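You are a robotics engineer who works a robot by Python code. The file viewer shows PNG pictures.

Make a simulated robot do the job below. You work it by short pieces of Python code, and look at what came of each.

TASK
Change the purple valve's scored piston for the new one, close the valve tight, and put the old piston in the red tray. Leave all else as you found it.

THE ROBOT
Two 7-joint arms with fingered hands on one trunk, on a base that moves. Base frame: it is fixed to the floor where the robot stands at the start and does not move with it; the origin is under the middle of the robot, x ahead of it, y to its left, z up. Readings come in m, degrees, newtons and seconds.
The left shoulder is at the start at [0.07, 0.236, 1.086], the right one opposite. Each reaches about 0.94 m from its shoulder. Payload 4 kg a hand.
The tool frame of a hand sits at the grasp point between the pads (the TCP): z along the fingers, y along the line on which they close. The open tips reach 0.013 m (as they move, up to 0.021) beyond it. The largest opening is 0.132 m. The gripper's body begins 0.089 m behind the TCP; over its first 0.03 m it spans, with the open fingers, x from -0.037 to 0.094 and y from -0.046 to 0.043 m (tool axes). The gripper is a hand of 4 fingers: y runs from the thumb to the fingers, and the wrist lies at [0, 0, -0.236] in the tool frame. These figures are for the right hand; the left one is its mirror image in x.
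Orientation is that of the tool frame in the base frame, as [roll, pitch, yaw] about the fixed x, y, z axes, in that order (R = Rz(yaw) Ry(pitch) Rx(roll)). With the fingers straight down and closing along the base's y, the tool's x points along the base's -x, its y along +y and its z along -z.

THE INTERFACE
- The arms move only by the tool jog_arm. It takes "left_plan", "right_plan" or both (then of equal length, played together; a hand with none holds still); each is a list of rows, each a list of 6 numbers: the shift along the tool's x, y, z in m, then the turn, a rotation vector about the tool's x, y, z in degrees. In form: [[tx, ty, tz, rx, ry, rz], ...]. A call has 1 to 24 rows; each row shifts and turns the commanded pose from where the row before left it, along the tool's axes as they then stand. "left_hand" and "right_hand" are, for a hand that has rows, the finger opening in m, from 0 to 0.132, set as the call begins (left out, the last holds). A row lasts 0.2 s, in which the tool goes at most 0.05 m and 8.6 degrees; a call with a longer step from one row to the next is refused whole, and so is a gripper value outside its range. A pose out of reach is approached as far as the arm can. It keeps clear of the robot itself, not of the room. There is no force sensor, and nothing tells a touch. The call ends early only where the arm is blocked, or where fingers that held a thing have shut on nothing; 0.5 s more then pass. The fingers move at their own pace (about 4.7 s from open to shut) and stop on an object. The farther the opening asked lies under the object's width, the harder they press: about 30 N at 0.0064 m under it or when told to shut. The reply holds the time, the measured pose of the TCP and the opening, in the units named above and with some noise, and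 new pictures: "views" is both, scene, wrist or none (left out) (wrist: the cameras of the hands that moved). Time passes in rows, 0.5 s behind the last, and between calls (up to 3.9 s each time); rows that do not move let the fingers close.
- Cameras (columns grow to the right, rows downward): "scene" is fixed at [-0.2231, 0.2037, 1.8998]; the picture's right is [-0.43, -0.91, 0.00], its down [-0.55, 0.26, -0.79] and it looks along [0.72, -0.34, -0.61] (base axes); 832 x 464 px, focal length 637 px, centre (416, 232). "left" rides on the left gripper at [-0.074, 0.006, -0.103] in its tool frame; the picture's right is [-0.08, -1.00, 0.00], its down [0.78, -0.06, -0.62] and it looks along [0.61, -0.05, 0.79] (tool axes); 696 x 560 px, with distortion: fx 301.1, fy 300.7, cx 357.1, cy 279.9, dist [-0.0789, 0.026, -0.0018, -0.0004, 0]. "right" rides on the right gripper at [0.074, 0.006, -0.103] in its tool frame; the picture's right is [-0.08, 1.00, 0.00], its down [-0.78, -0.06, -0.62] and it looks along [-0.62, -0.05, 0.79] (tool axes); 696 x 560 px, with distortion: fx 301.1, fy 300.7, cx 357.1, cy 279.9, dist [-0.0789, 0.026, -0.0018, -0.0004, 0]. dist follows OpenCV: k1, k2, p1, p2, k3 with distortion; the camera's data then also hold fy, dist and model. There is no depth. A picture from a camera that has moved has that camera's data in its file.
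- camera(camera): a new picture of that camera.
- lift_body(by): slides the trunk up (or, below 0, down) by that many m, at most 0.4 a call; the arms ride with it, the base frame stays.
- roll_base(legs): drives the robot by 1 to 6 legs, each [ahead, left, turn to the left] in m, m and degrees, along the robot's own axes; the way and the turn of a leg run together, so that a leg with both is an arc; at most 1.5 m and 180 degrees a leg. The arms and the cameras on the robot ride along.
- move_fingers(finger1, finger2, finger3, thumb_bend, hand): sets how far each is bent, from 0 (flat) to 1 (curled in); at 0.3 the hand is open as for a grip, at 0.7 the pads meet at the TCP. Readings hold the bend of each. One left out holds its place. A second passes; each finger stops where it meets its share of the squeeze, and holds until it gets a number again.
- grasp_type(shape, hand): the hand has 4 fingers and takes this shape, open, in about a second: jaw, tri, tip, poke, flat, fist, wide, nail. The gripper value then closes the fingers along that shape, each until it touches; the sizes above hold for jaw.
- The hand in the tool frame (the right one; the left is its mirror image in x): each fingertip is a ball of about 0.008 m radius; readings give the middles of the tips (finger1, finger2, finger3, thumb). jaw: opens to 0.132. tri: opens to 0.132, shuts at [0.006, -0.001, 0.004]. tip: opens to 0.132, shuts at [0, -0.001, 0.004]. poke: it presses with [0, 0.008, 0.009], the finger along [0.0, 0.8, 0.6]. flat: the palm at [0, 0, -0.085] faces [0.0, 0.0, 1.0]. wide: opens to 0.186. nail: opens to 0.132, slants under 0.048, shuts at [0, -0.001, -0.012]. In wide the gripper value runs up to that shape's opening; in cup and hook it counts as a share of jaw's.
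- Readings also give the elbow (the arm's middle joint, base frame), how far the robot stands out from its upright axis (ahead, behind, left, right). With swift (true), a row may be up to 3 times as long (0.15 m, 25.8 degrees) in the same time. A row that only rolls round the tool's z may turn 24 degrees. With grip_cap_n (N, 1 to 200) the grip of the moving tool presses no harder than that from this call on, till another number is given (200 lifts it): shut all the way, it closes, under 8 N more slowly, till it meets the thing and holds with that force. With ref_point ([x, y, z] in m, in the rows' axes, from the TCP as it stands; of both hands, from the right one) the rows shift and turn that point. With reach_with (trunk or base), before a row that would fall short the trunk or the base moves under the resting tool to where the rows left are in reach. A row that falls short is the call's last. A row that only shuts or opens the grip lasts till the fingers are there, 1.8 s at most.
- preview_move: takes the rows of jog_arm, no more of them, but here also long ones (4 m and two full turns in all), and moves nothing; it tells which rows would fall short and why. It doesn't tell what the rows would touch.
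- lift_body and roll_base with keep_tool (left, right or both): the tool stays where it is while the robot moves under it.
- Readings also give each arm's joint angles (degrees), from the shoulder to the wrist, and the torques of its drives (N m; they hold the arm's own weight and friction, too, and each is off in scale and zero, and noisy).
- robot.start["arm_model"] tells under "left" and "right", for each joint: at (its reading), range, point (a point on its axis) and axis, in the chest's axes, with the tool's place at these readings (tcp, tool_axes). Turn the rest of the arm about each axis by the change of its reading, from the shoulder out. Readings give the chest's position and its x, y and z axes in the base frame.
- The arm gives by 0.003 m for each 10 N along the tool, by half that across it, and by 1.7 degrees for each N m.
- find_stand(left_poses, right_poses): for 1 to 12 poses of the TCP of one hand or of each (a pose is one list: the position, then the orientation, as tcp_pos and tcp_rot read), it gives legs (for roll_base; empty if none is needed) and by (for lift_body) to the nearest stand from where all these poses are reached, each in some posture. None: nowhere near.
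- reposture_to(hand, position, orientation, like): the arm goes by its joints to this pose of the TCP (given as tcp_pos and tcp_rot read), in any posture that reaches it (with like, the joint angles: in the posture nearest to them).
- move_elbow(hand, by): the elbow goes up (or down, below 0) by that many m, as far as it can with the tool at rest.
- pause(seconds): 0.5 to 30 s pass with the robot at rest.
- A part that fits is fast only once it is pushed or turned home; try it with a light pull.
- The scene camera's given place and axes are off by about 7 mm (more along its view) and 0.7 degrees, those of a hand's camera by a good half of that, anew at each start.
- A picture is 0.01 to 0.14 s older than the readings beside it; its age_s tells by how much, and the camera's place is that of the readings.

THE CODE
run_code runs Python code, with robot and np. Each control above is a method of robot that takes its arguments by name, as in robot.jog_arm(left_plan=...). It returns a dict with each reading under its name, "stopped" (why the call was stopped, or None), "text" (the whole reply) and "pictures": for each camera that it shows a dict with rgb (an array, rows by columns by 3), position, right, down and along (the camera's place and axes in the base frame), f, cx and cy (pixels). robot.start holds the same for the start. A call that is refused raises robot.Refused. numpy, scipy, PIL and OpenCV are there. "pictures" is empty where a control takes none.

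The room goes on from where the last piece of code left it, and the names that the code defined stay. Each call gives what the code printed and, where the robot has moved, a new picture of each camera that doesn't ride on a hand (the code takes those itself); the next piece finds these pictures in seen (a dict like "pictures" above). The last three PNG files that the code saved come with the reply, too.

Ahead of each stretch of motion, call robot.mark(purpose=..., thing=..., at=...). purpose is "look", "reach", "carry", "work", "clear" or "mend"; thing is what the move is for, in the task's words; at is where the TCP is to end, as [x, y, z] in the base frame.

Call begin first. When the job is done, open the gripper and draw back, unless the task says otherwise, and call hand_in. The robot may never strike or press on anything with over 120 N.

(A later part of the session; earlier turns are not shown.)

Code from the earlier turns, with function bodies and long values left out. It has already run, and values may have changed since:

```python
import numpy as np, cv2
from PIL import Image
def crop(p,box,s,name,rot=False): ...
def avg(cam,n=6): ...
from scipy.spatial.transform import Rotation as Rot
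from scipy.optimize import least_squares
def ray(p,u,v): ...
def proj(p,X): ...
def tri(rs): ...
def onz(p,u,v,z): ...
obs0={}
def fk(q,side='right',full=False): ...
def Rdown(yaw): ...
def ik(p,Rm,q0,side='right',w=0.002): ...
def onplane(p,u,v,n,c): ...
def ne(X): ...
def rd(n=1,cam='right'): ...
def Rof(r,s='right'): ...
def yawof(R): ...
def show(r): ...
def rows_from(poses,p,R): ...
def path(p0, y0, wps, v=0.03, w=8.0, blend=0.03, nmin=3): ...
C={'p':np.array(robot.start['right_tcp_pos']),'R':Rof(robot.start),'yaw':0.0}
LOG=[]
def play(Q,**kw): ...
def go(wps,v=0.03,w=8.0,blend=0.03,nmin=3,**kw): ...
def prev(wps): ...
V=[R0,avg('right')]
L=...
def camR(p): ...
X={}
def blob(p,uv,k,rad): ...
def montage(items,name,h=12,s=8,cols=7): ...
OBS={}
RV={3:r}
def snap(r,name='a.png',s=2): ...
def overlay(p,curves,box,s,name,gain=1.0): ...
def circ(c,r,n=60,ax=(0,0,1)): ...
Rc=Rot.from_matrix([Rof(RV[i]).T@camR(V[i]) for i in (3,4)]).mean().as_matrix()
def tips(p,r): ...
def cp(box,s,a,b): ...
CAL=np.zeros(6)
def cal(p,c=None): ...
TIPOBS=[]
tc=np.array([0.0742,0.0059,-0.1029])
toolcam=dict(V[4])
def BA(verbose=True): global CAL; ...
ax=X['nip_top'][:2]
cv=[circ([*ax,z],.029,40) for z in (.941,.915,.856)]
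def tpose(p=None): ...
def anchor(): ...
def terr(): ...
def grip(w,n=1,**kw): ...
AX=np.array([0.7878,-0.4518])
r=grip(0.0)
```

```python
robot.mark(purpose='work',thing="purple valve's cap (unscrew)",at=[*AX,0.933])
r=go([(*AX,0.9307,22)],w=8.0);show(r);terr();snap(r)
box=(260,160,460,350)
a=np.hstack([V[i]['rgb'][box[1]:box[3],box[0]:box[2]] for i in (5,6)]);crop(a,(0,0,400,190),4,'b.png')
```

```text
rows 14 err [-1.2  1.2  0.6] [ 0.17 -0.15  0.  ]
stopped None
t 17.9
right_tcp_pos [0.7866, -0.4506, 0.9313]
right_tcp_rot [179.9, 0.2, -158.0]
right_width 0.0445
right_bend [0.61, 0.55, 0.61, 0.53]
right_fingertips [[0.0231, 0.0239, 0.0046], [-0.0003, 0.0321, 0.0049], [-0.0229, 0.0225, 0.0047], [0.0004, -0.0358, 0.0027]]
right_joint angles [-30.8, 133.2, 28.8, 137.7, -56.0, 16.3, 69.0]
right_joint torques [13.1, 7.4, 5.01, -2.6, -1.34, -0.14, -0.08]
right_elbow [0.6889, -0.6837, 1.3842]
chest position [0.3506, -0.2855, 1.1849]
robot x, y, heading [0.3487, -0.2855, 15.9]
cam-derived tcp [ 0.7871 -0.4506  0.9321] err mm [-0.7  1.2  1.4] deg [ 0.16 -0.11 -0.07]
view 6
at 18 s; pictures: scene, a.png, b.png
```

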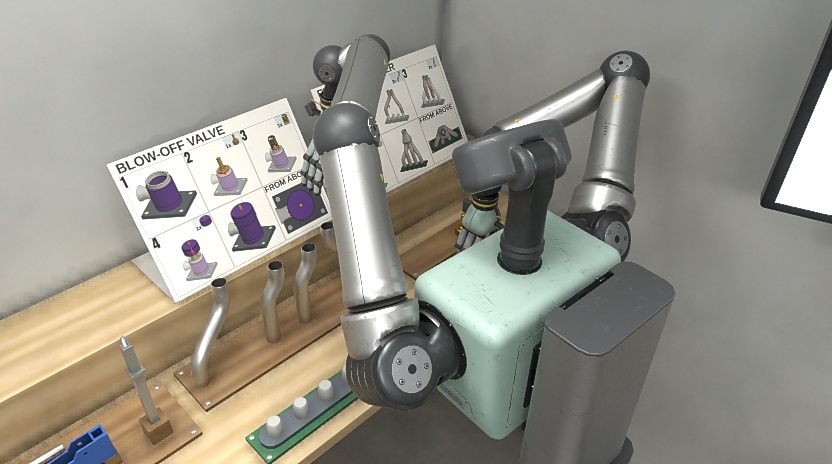

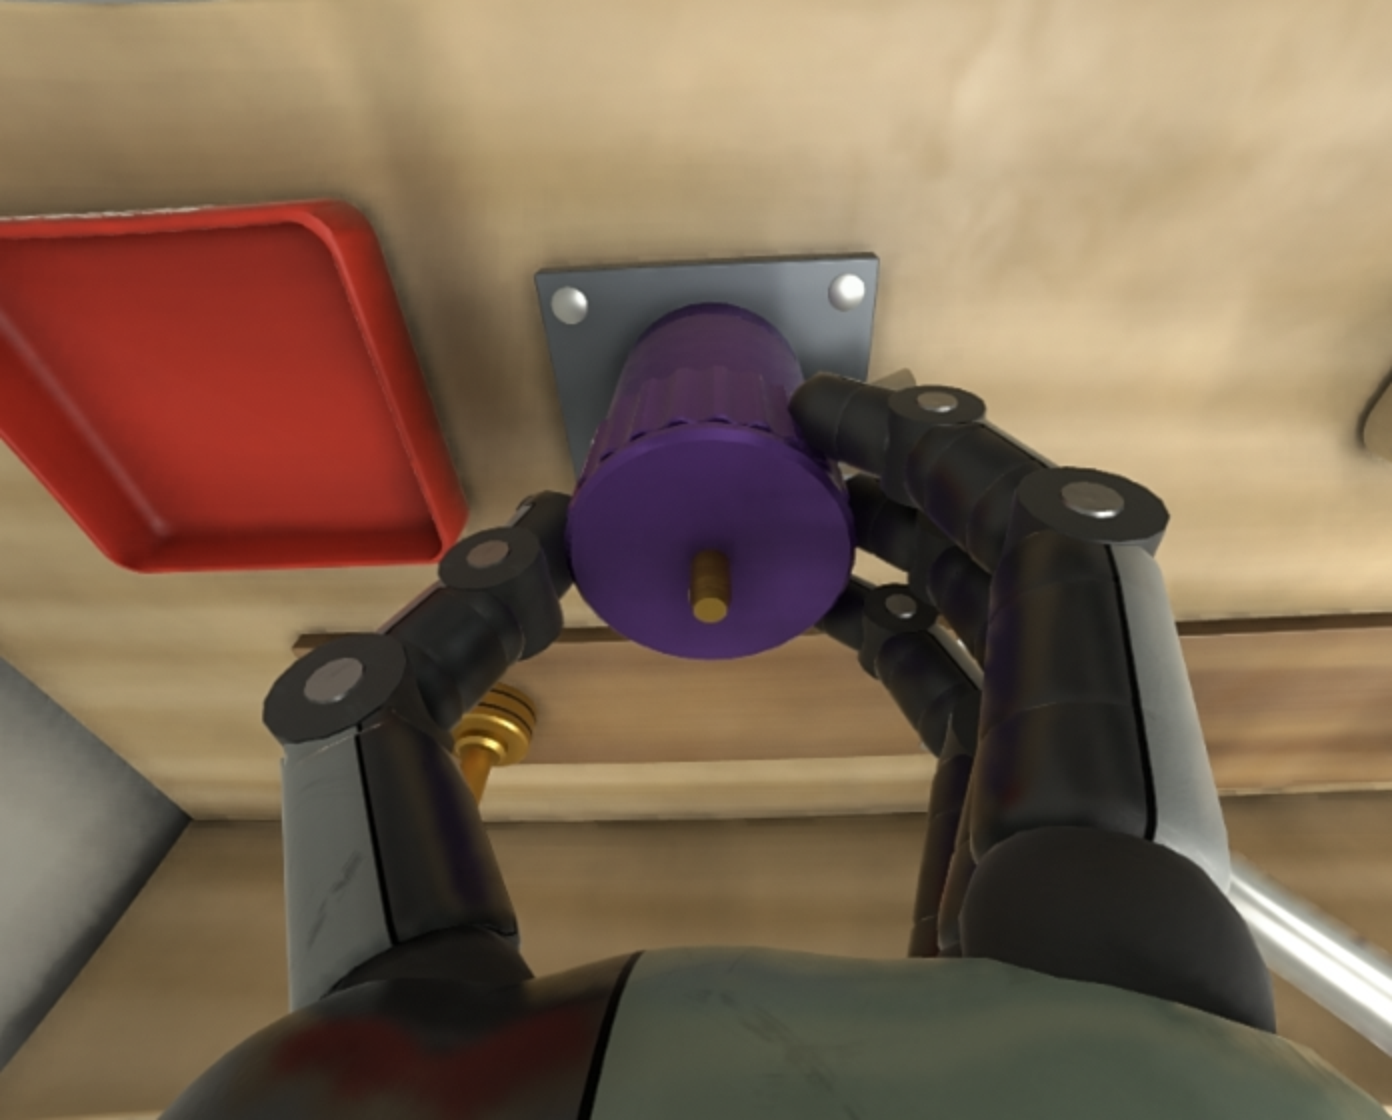

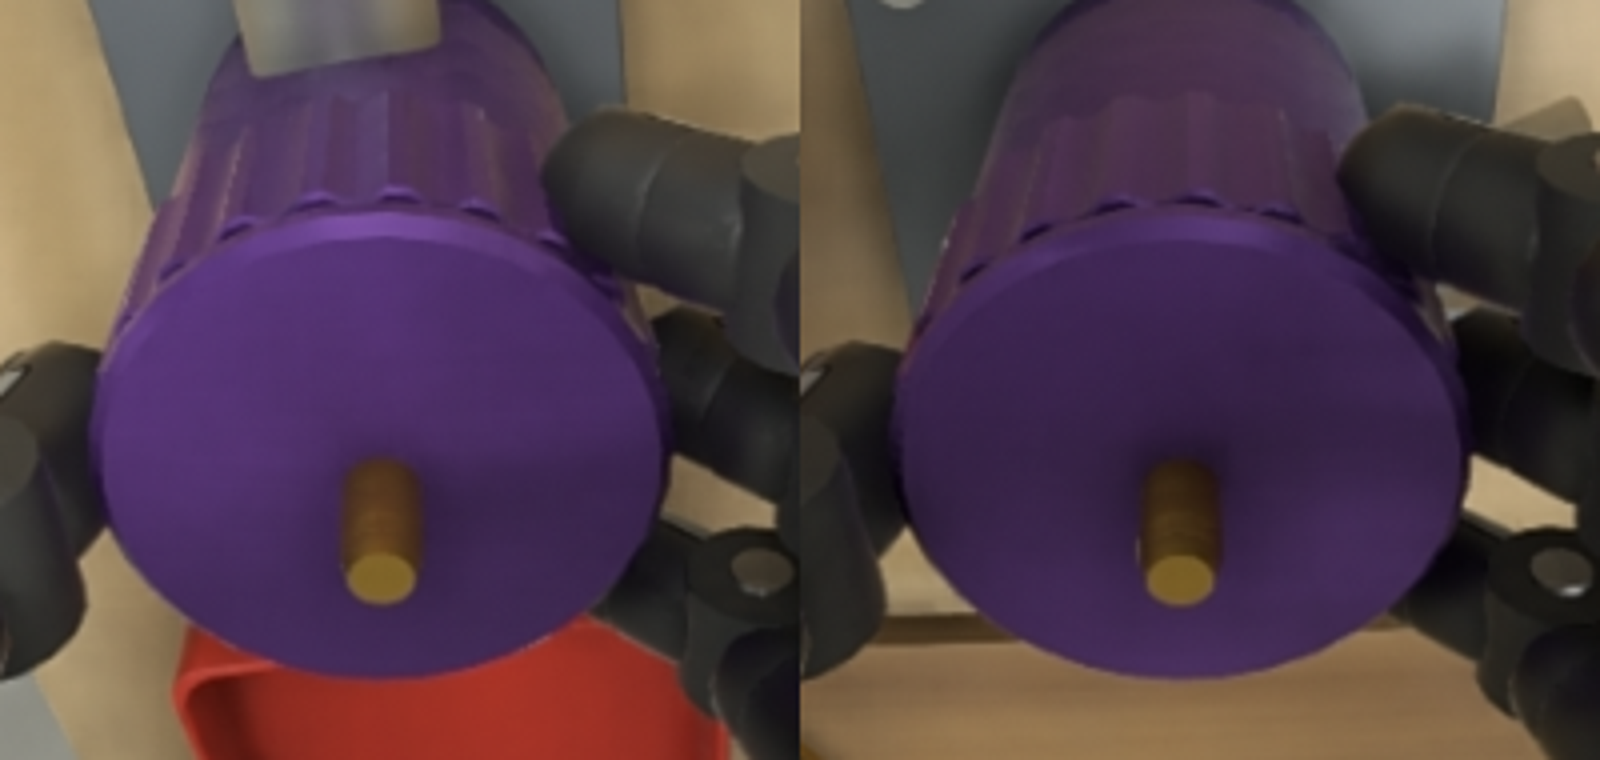

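```python
try:
    r=go([(*AX,0.9355,255)],w=16.0)
except robot.Refused as e:
    print(e);r=go([(*AX,0.9355,255)],w=8.5)
show(r);terr();snap(r)
a=np.hstack([V[i]['rgb'][box[1]:box[3],box[0]:box[2]] for i in (6,7)]);crop(a,(0,0,400,190),4,'b.png')
L.append(avg('left'))
a=np.hstack([l['rgb'][220:310,460:560] for l in L]);crop(a,(0,0,200,90),7,'c.png')
```

```text
rows 17 err [ 0.3  1.2 -2.3] [ 0.23 -0.68 -0.3 ]
stopped None
t 21.6
right_tcp_pos [0.7881, -0.4506, 0.9332]
right_tcp_rot [179.4, -0.4, 74.7]
right_width 0.0444
right_bend [0.61, 0.55, 0.61, 0.53]
right_fingertips [[0.0231, 0.0239, 0.0046], [-0.0003, 0.0321, 0.0049], [-0.023, 0.0229, 0.0053], [0.0004, -0.0358, 0.0027]]
right_joint angles [-29.0, 134.5, 26.7, 138.1, -54.1, 16.2, -163.5]
right_joint torques [15.81, 7.88, 8.64, -3.45, 0.87, 0.12, -0.06]
right_elbow [0.6828, -0.6808, 1.3964]
chest position [0.3506, -0.2873, 1.1842]
robot x, y, heading [0.3487, -0.2855, 15.9]
cam-derived tcp [ 0.7883 -0.4525  0.9322] err mm [ 0.5 -0.7 -3.3] deg [ 0.29 -0.68 -0.32]
view 7
at 22 s; pictures: scene, a.png, b.png, c.png
```

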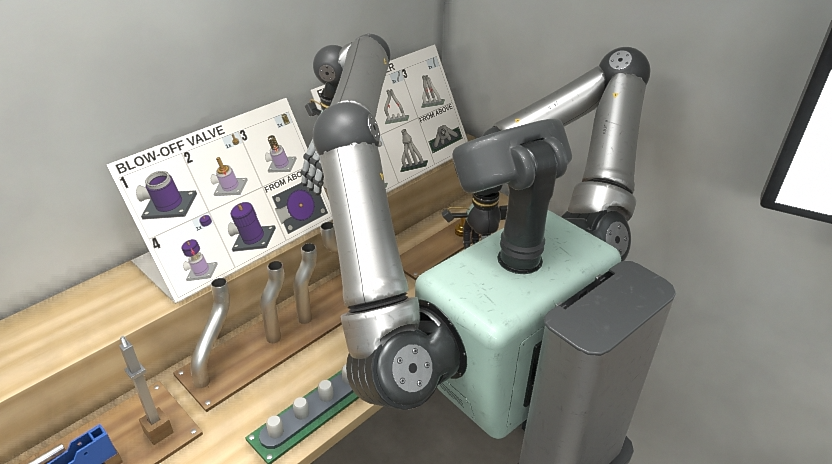

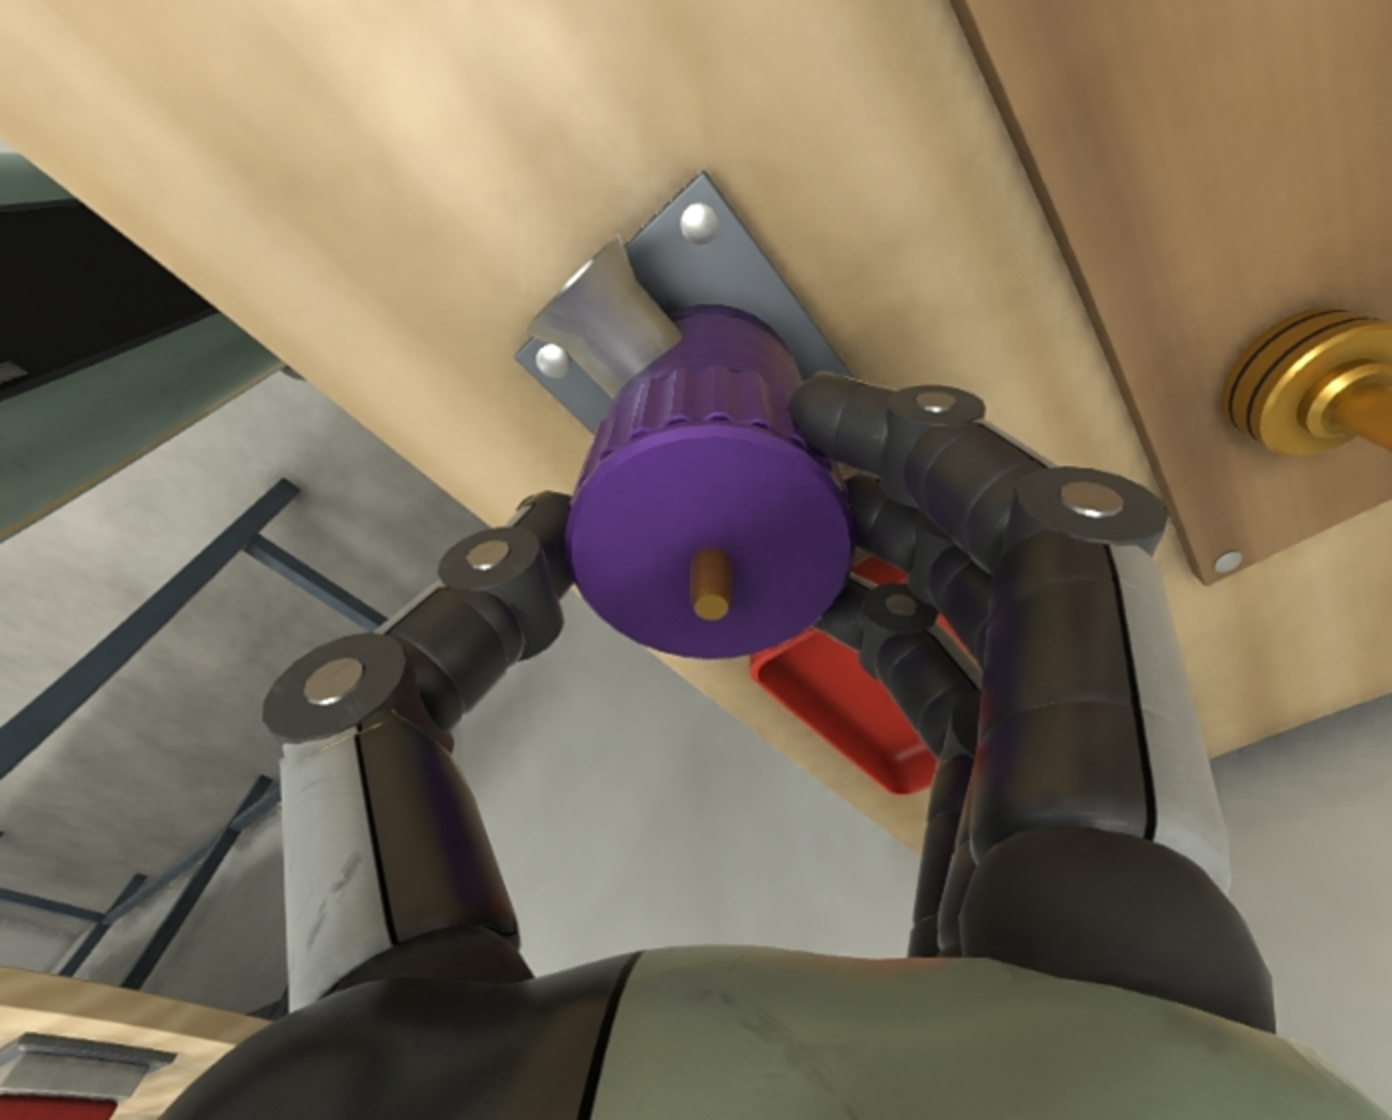

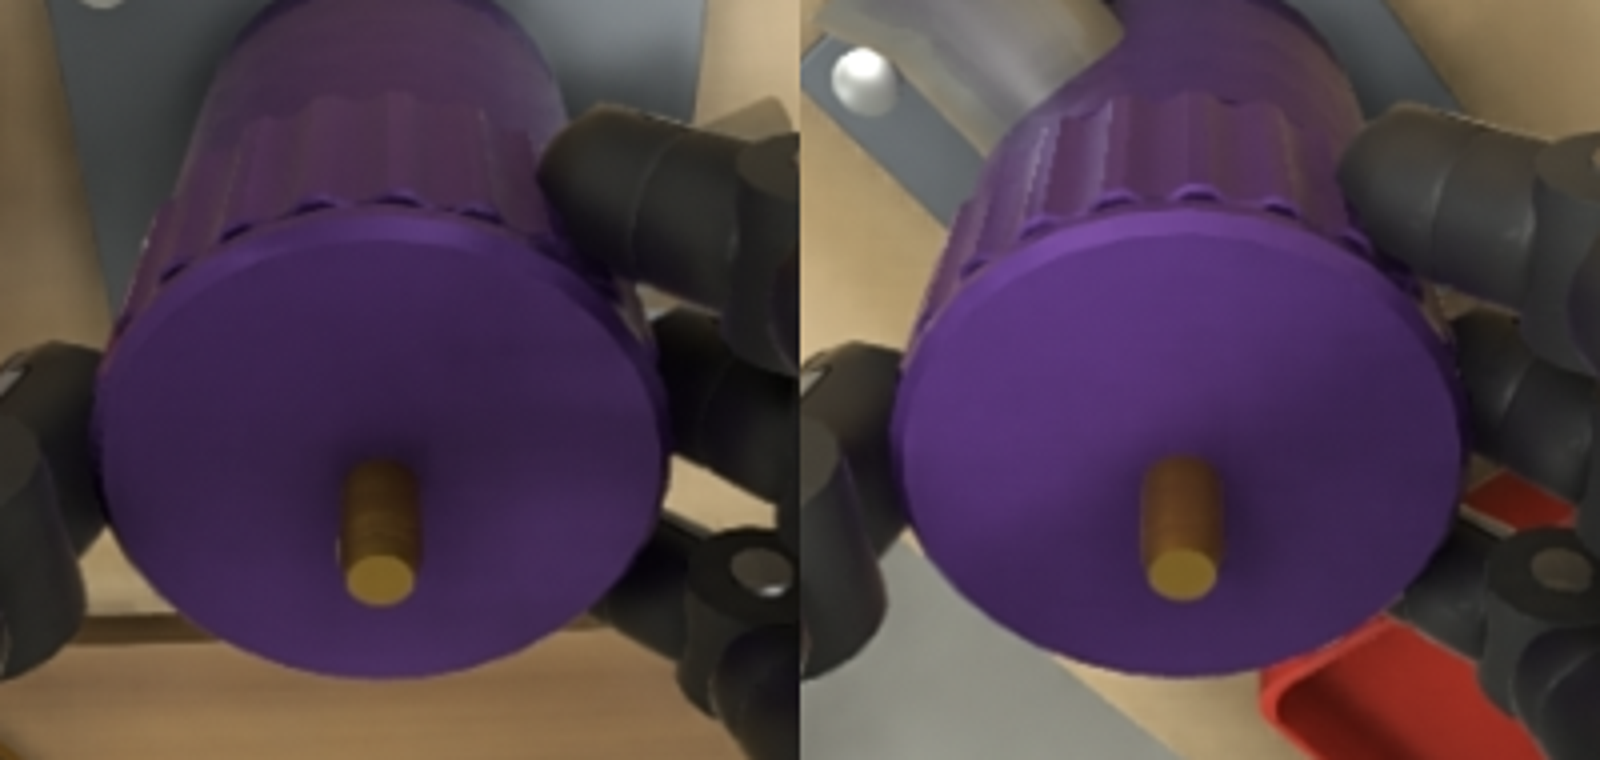

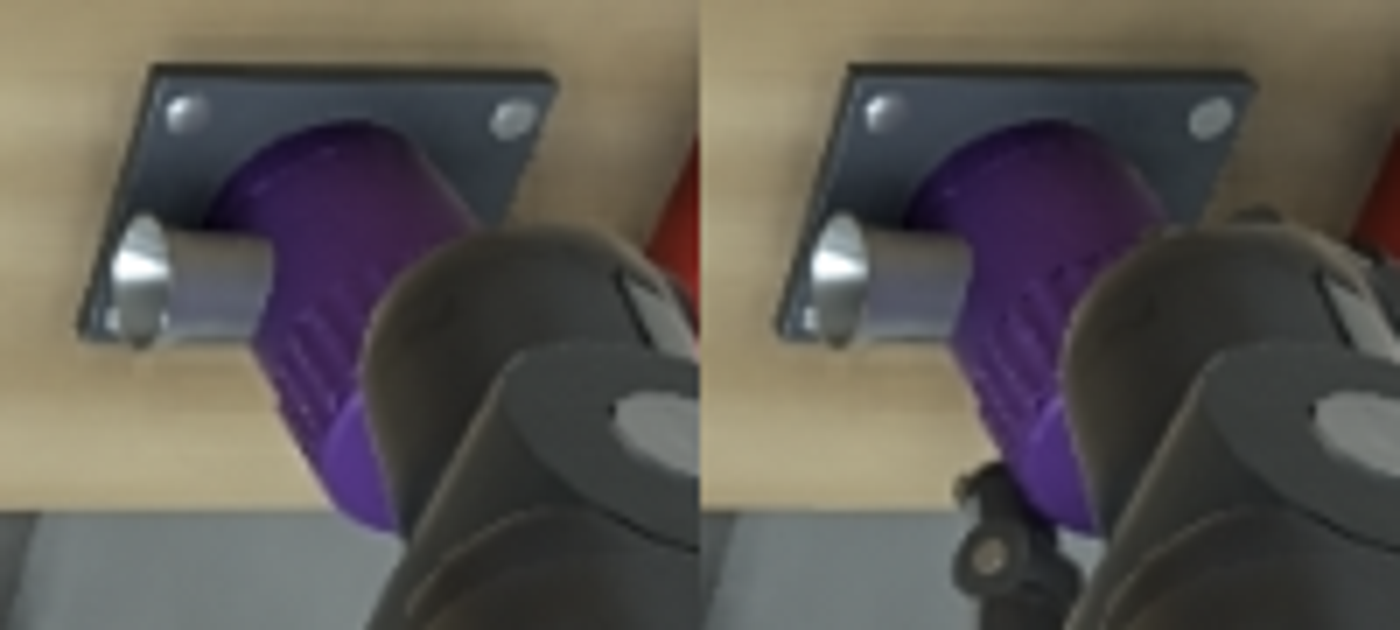

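```python
r=grip(0.074)
r=go([(*AX,0.9328,-75)],w=23.0);terr();show(r)
V.append(avg('right',4));RV[len(V)-1]=r
r=grip(0.0);terr()
V.append(avg('right',4));RV[len(V)-1]=r
r=go([(*AX,0.9368,255)],w=16.0);show(r);terr();snap(r)
a=np.hstack([V[i]['rgb'][box[1]:box[3],box[0]:box[2]] for i in (8,9,10)]);crop(a,(0,0,600,190),3,'b.png')
```

```text
rows 16 err [-0.5 -0.2  0.7] [-0.02 -0.32 -0.5 ]
cam-derived tcp [ 0.7871 -0.4516  0.9342] err mm [-0.7  0.2  1.4] deg [-0.06 -0.33 -0.54]
stopped None
t 27.1
right_tcp_pos [0.7873, -0.452, 0.9335]
right_tcp_rot [179.7, 0.1, 104.5]
right_width 0.075
right_bend [0.48, 0.47, 0.48, 0.47]
right_fingertips [[0.0236, 0.0447, 0.0059], [0.0003, 0.0464, 0.0051], [-0.0231, 0.0449, 0.0053], [0.0005, -0.0473, 0.0042]]
right_joint angles [-37.2, 127.1, 39.0, 137.4, -65.4, 15.4, 165.6]
right_joint torques [13.23, 7.36, 6.12, -1.31, 0.16, -0.07, -0.03]
right_elbow [0.6976, -0.7059, 1.3537]
chest position [0.3493, -0.2856, 1.1861]
robot x, y, heading [0.3487, -0.2855, 15.9]
cam-derived tcp [ 0.788  -0.4508  0.933 ] err mm [0.2 1.  0.2] deg [ 0.04 -0.46 -0.38]
rows 23 err [ 1.   1.2 -1.9] [-0.01 -0.41 -0.2 ]
stopped None
t 34.4
right_tcp_pos [0.7888, -0.4506, 0.9349]
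right_tcp_rot [179.6, -0.1, 74.8]
right_width 0.0446
right_bend [0.61, 0.55, 0.6, 0.54]
right_fingertips [[0.0228, 0.0232, 0.0048], [0.0003, 0.033, 0.005], [-0.0227, 0.0241, 0.0046], [0.0002, -0.0352, 0.0033]]
right_joint angles [-29.2, 134.8, 27.1, 137.7, -54.3, 17.1, -163.6]
right_joint torques [16.26, 7.41, 7.39, -4.15, 0.5, -0.54, -0.11]
right_elbow [0.6863, -0.6829, 1.397]
chest position [0.3494, -0.2858, 1.1859]
robot x, y, heading [0.3487, -0.2855, 15.9]
cam-derived tcp [ 0.7874 -0.4506  0.9355] err mm [-0.4  1.2 -1.3] deg [-0.11 -0.32 -0.16]
view 10
at 34 s; pictures: scene, a.png, b.png
```

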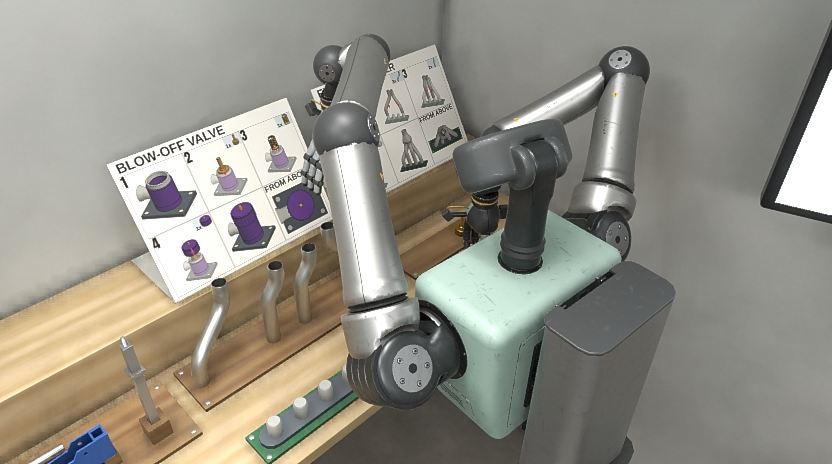

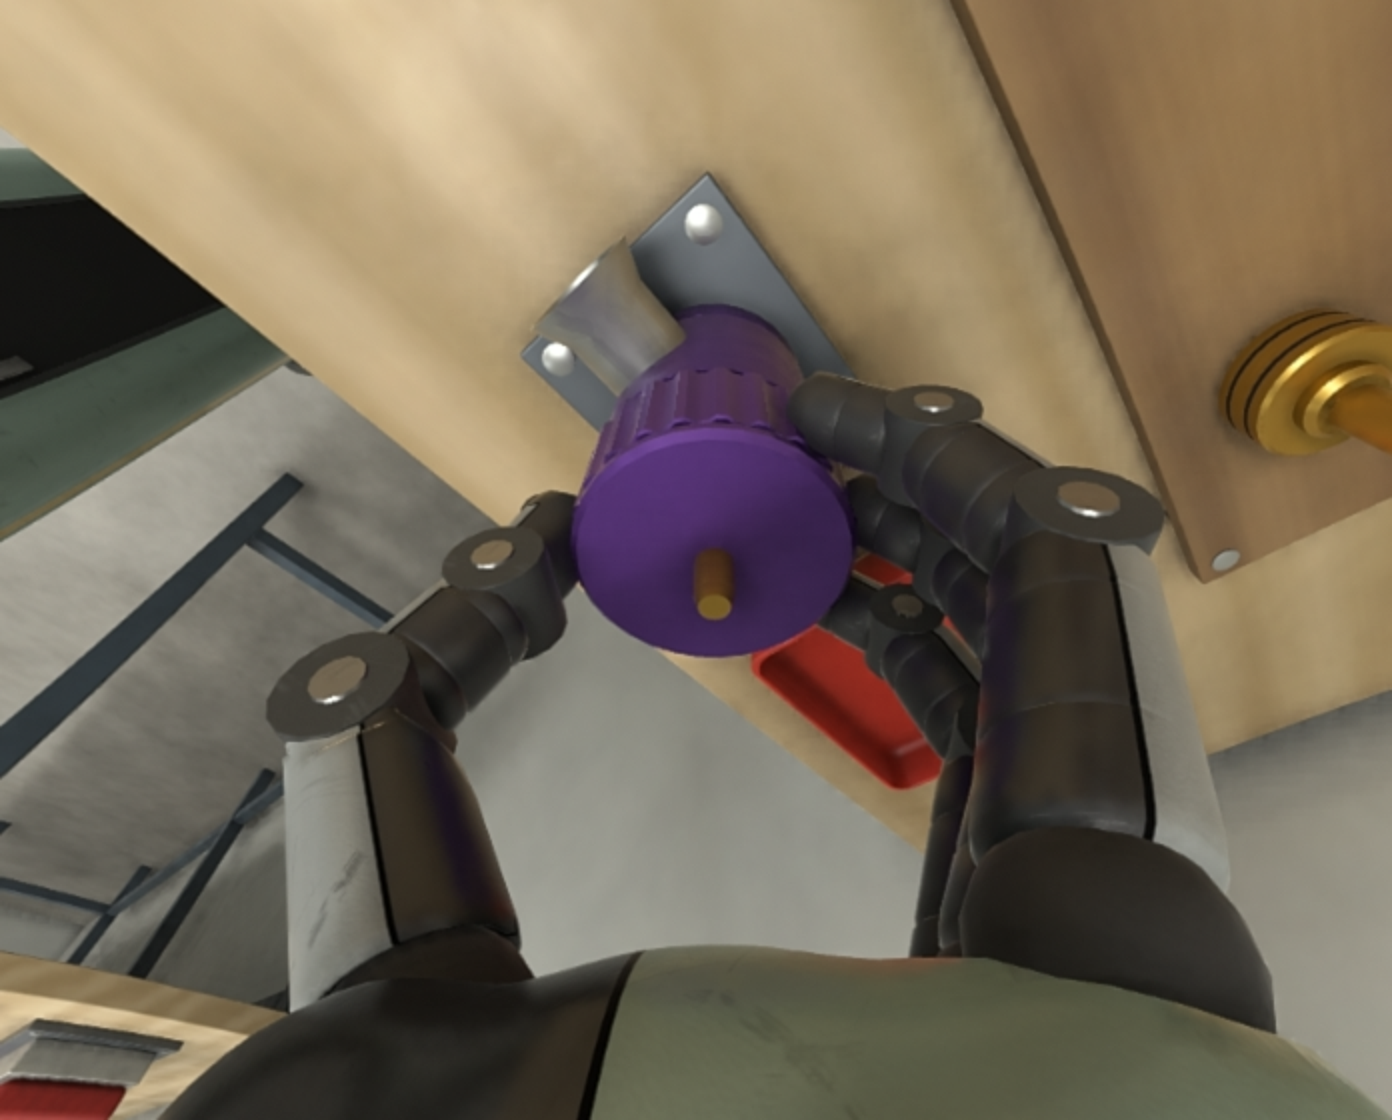

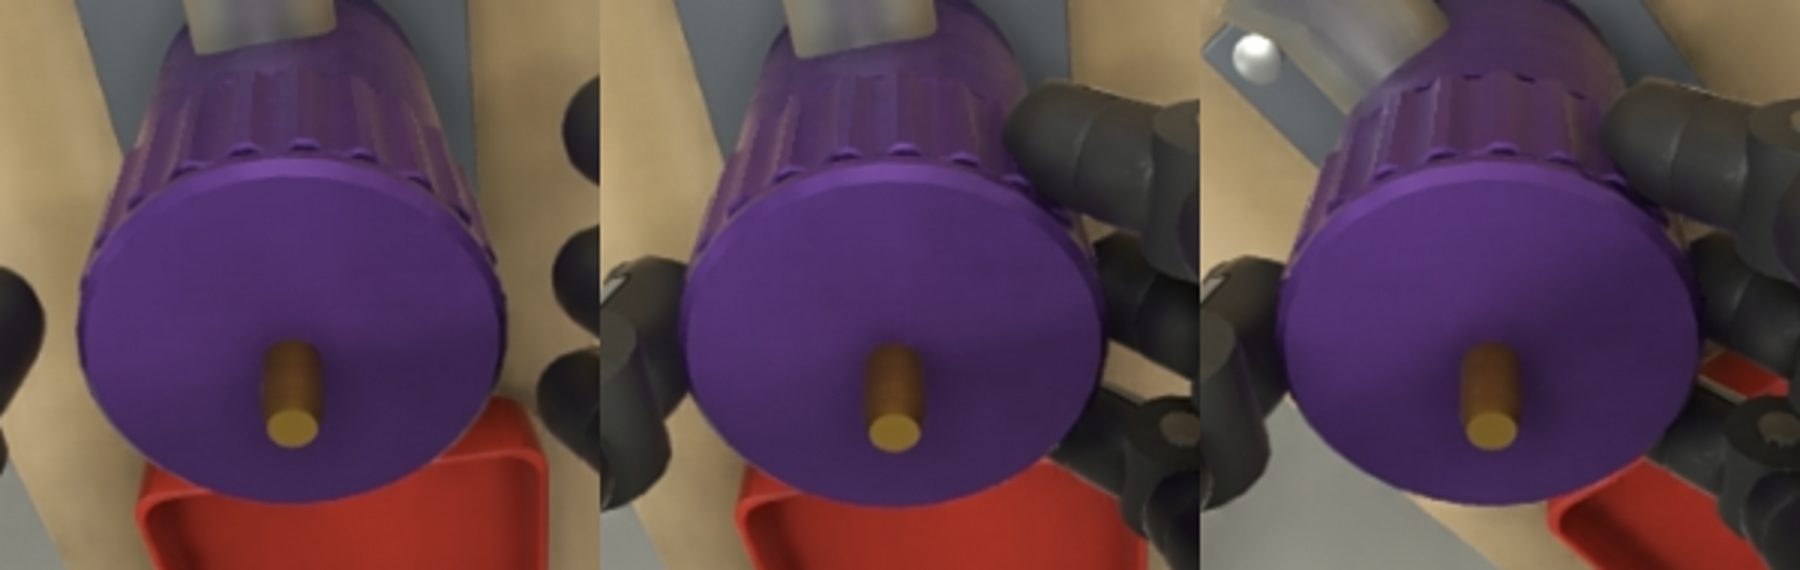

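```python
r=grip(0.074)
r=go([(*AX,0.9348,-75)],w=23.0);terr()
V.append(avg('right',4));RV[len(V)-1]=r
r=grip(0.0);terr()
V.append(avg('right',4));RV[len(V)-1]=r
r=go([(*AX,0.9385,109)],w=16.0);show(r);terr();snap(r)
a=np.hstack([V[i]['rgb'][box[1]:box[3],box[0]:box[2]] for i in (11,12,13)]);crop(a,(0,0,600,190),3,'b.png')
```

```text
rows 16 err [ 1.1 -0.4  1. ] [ 0.01 -0.41 -0.3 ]
cam-derived tcp [ 0.787  -0.452   0.9367] err mm [-0.8 -0.2  1.9] deg [ 0.08 -0.39 -0.4 ]
cam-derived tcp [ 0.7879 -0.4516  0.9344] err mm [ 0.1  0.2 -0.4] deg [-0.01 -0.53 -0.32]
rows 14 err [-1.1  0.4 -2.1] [0.03 0.22 0.1 ]
stopped None
t 45.1
right_tcp_pos [0.7867, -0.4514, 0.9364]
right_tcp_rot [179.8, 0.1, -70.9]
right_width 0.045
right_bend [0.6, 0.55, 0.61, 0.54]
right_fingertips [[0.0236, 0.0239, 0.0049], [0.0006, 0.0323, 0.0056], [-0.0233, 0.0243, 0.0044], [-0.0005, -0.0356, 0.0036]]
right_joint angles [-32.4, 130.5, 32.8, 137.4, -60.2, 17.2, -18.8]
right_joint torques [16.59, 7.59, 8.17, -3.62, 0.54, -0.89, -0.12]
right_elbow [0.6909, -0.6972, 1.3719]
chest position [0.3503, -0.286, 1.1856]
robot x, y, heading [0.3487, -0.2856, 15.9]
cam-derived tcp [ 0.7864 -0.4512  0.9368] err mm [-1.4  0.6 -1.7] deg [0.2  0.28 0.01]
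view 13
at 45 s; pictures: scene, a.png, b.png
```

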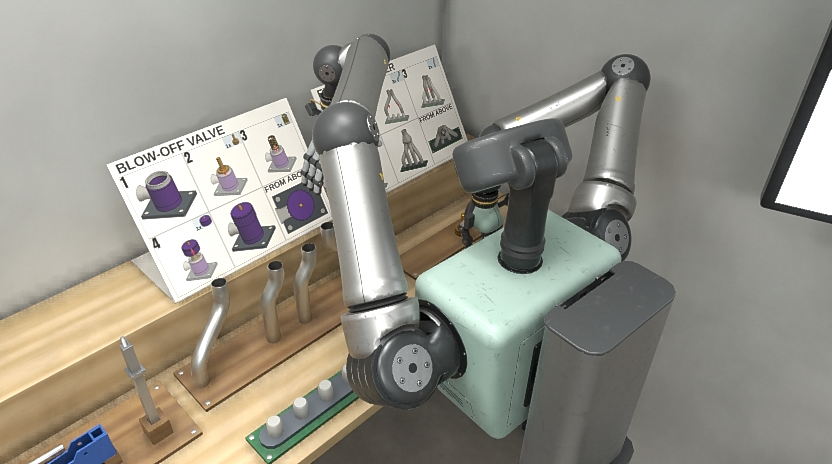

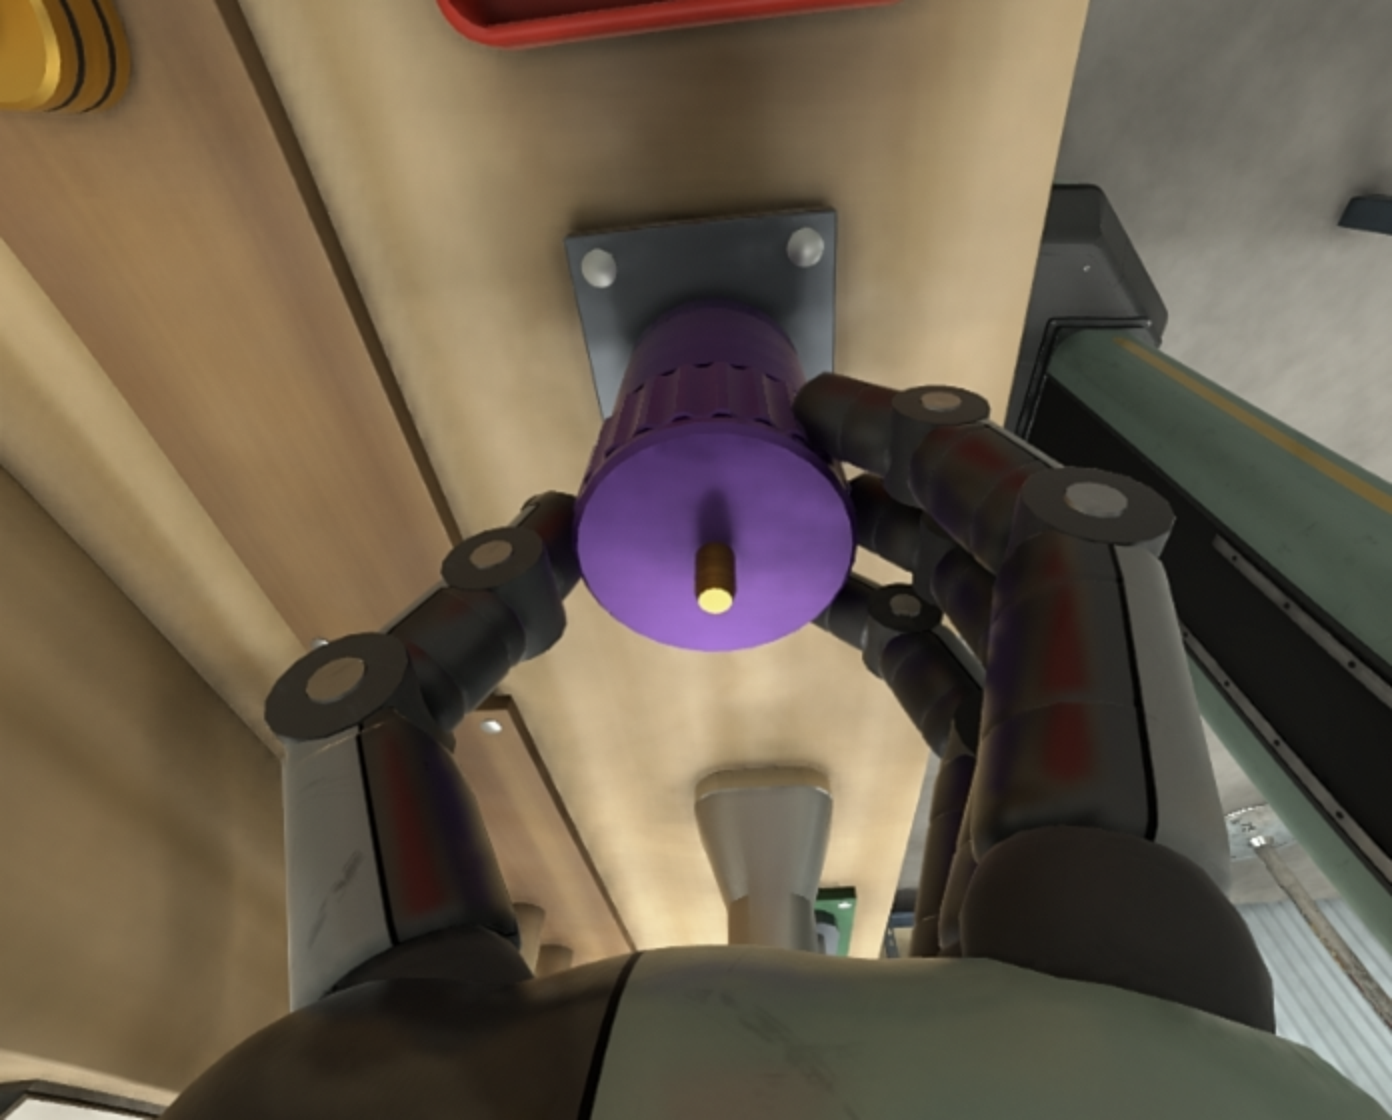

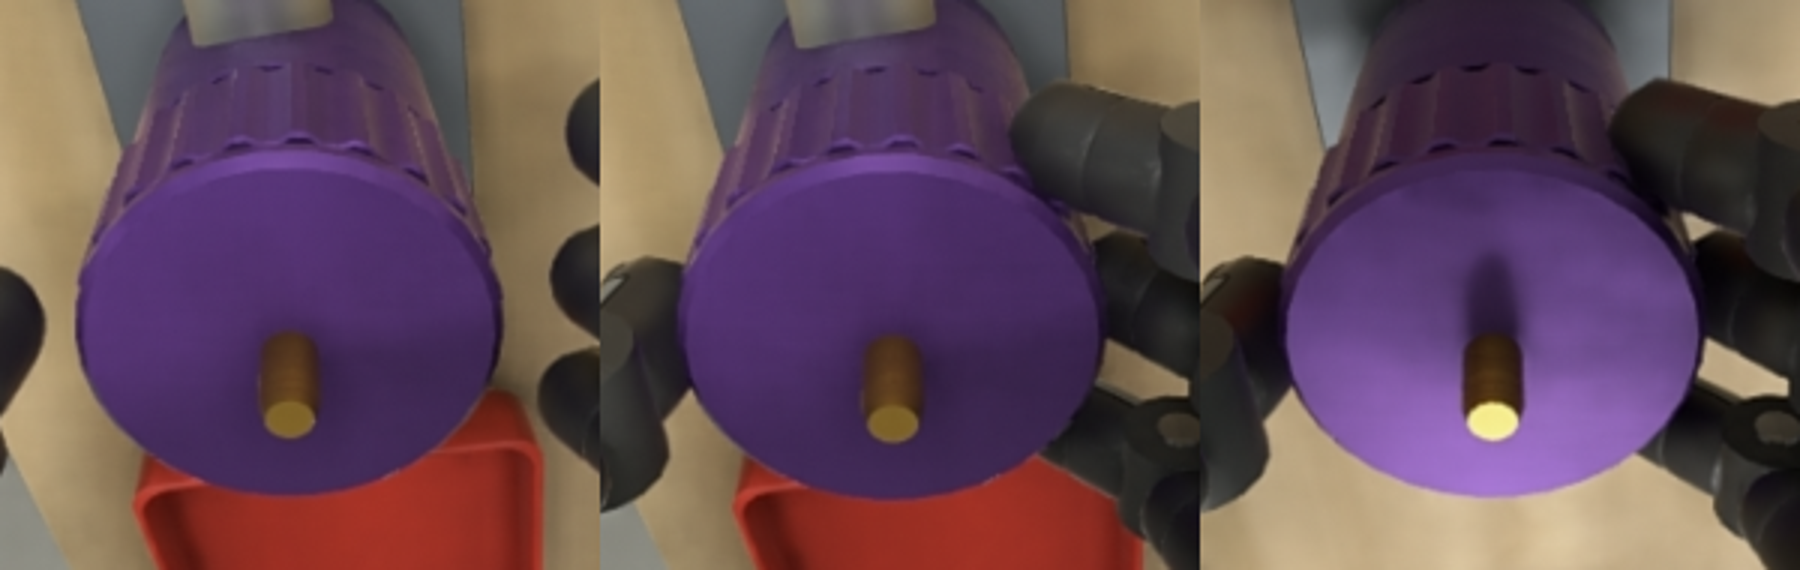

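```python
def track(pa,ua,pb,ub,h=12):
    a=cv2.getRectSubPix(cv2.cvtColor(pa['rgb'],cv2.COLOR_RGB2GRAY).astype(np.float32),(2*h+1,2*h+1),tuple(map(float,ua)))
    G=cv2.cvtColor(pb['rgb'],cv2.COLOR_RGB2GRAY).astype(np.float32)
    best=np.array(ub,float)
    for st in (1,.25,.06):
        c=[best+np.array([i,j])*st for i in range(-7,8) for j in range(-7,8)]
        sc=[np.corrcoef(a.ravel(),cv2.getRectSubPix(G,(2*h+1,2*h+1),tuple(map(float,x))).ravel())[0,1] for x in c];best=c[int(np.argmax(sc))]
    return best
ref={'ps_nl':np.array([582,283])/2-.5,'ps_fl':np.array([792,242])/2-.5,'nip':np.array([711,609])/2-.5,'horn':np.array([646,356])/2-.5}
for i in (5,8,9,11,12):
    u={k:track(V[5],v,V[i],v) for k,v in ref.items()}
    p=cal(V[i]);o,d=ray(p,*u['nip'])
    # shift the camera so that the plate screws fit
    def f(t):
        q=dict(p);q['position']=p['position']+t
        return np.r_[np.concatenate([proj(q,X[k])[0]-u[k] for k in ('ps_nl','ps_fl')])/.2,t/.001]
    t=least_squares(f,np.zeros(3),x_scale=.001).x
    Y,e=tri([(o+t,d),(np.r_[AX,0],np.array([0,0,1.]))])
    print(i,{k:v.round(2) for k,v in u.items()},(t*1000).round(1),'nip z',Y[2].round(4),e,'tcp',tpose(V[i])[0]+t)
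L.append(avg('left'))
a=np.hstack([l['rgb'][235:305,475:535] for l in L]);crop(a,(0,0,180,70),8,'c.png')
```

```text
5 {'ps_nl': array([290.5, 141. ]), 'ps_fl': array([395.5, 120.5]), 'nip': array([355., 304.]), 'horn': array([322.5, 177.5])} [ 1.3 -0.7 -0.3] nip z 0.9536 [0.0001, 0.0001] tcp [ 0.7892 -0.4524  0.9299]
8 {'ps_nl': array([293.25, 140.81]), 'ps_fl': array([396.44, 120.56]), 'nip': array([357.19, 302.13]), 'horn': array([324.69, 176.44])} [ 1.   0.1 -0.9] nip z 0.9549 [0.0, 0.0] tcp [ 0.788  -0.4516  0.9333]
9 {'ps_nl': array([293.25, 141.63]), 'ps_fl': array([396.56, 121.44]), 'nip': array([357.87, 303.63]), 'horn': array([324.81, 177.44])} [-0.1 -0.5 -0.2] nip z 0.9549 [0.0, 0.0] tcp [ 0.7879 -0.4513  0.9328]
11 {'ps_nl': array([292.88, 138.94]), 'ps_fl': array([395.06, 119.25]), 'nip': array([356.25, 299.19]), 'horn': array([324.37, 173.69])} [ 1.6  0.  -1. ] nip z 0.9562 [0.0001, 0.0001] tcp [ 0.7886 -0.452   0.9357]
12 {'ps_nl': array([293.69, 139.19]), 'ps_fl': array([396.25, 119.69]), 'nip': array([357.37, 300.69]), 'horn': array([325.19, 174.37])} [ 0.1 -0.3  0.4] nip z 0.956 [0.0001, 0.0001] tcp [ 0.7879 -0.4519  0.9348]
at 45 s; pictures: c.png
```

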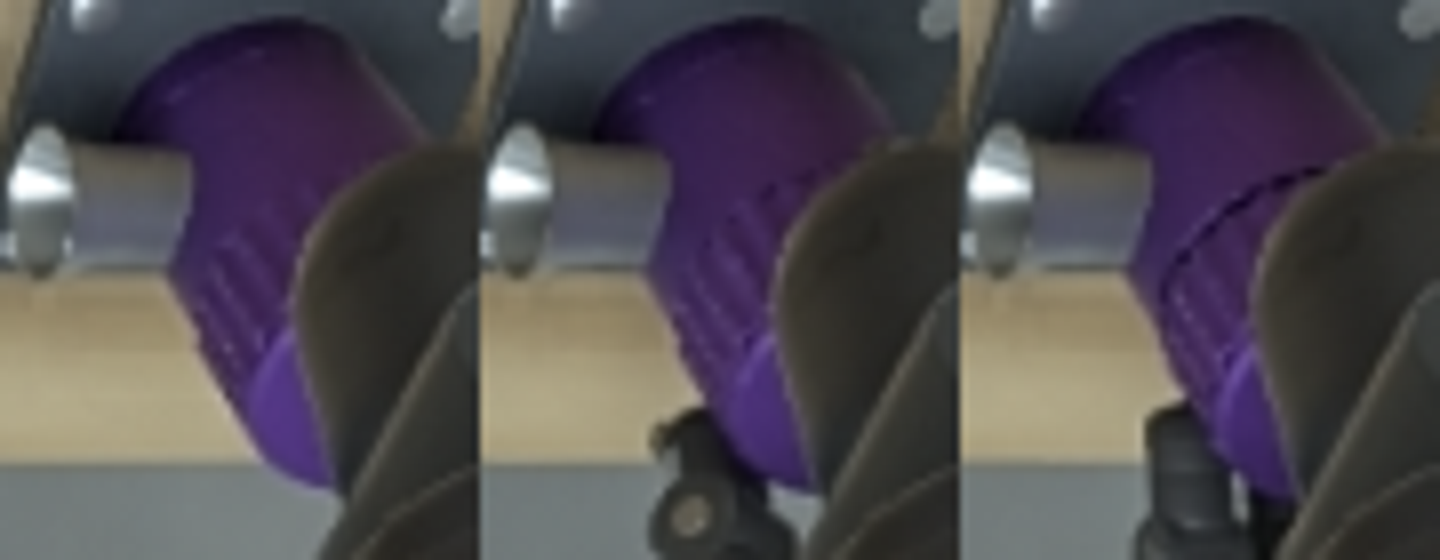

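```python
r=go([(*AX,0.9408,255)],w=16.0);show(r);terr();snap(r)
ref2={'ps_nl':np.array([551,360])/2-.5,'ps_fl':np.array([699,222])/2-.5,'nip':np.array([711,607])/2-.5}
def capz(i,i0,ref):
    u={k:track(V[i0],v,V[i],v) for k,v in ref.items()}
    p=cal(V[i]);o,d=ray(p,*u['nip'])
    def f(t):
        q=dict(p);q['position']=p['position']+t
        return np.r_[np.concatenate([proj(q,X[k])[0]-u[k] for k in ('ps_nl','ps_fl')])/.2,t/.001]
    t=least_squares(f,np.zeros(3),x_scale=.001).x
    Y,e=tri([(o+t,d),(np.r_[AX,0],np.array([0,0,1.]))])
    print(i,{k:v.round(2) for k,v in u.items()},(t*1000).round(1),'nip z',Y[2].round(4),e,'tcp',tpose(V[i])[0]+t)
for i in (7,10,14):capz(i,7,ref2)
```

```text
rows 11 err [ 0.4 -1.1 -3.3] [ 0.06 -0.53 -0.4 ]
stopped None
t 47.5
right_tcp_pos [0.7882, -0.4529, 0.9375]
right_tcp_rot [179.5, -0.2, 74.6]
right_width 0.0446
right_bend [0.61, 0.55, 0.61, 0.54]
right_fingertips [[0.0236, 0.0239, 0.0049], [0.0006, 0.0323, 0.0056], [-0.0225, 0.0226, 0.0051], [-0.0005, -0.0356, 0.0036]]
right_joint angles [-28.7, 134.3, 27.4, 138.0, -55.0, 17.2, -163.4]
right_joint torques [17.45, 7.21, 7.87, -4.56, 0.11, -0.4, -0.07]
right_elbow [0.684, -0.6817, 1.3937]
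chest position [0.3505, -0.2857, 1.1852]
robot x, y, heading [0.3487, -0.2856, 15.9]
cam-derived tcp [ 0.7887 -0.4515  0.9375] err mm [ 0.9  0.3 -3.3] deg [-0.01 -0.55 -0.41]
view 14
7 {'ps_nl': array([275. , 179.5]), 'ps_fl': array([349. , 110.5]), 'nip': array([355., 303.])} [ 0.4 -0.5 -0.5] nip z 0.9551 [0.0001, 0.0001] tcp [ 0.7887 -0.453   0.9316]
10 {'ps_nl': array([277.81, 178.63]), 'ps_fl': array([351.19, 110.87]), 'nip': array([356.56, 302.94])} [ 1.1 -1.1 -1.1] nip z 0.9563 [0.0, 0.0] tcp [ 0.7884 -0.4516  0.9344]
14 {'ps_nl': array([277.69, 176.81]), 'ps_fl': array([349.87, 109.13]), 'nip': array([356.19, 299.19])} [-0.3 -0.9 -0.5] nip z 0.9577 [0.0, 0.0] tcp [ 0.7884 -0.4524  0.937 ]
at 48 s; pictures: scene, a.png
```

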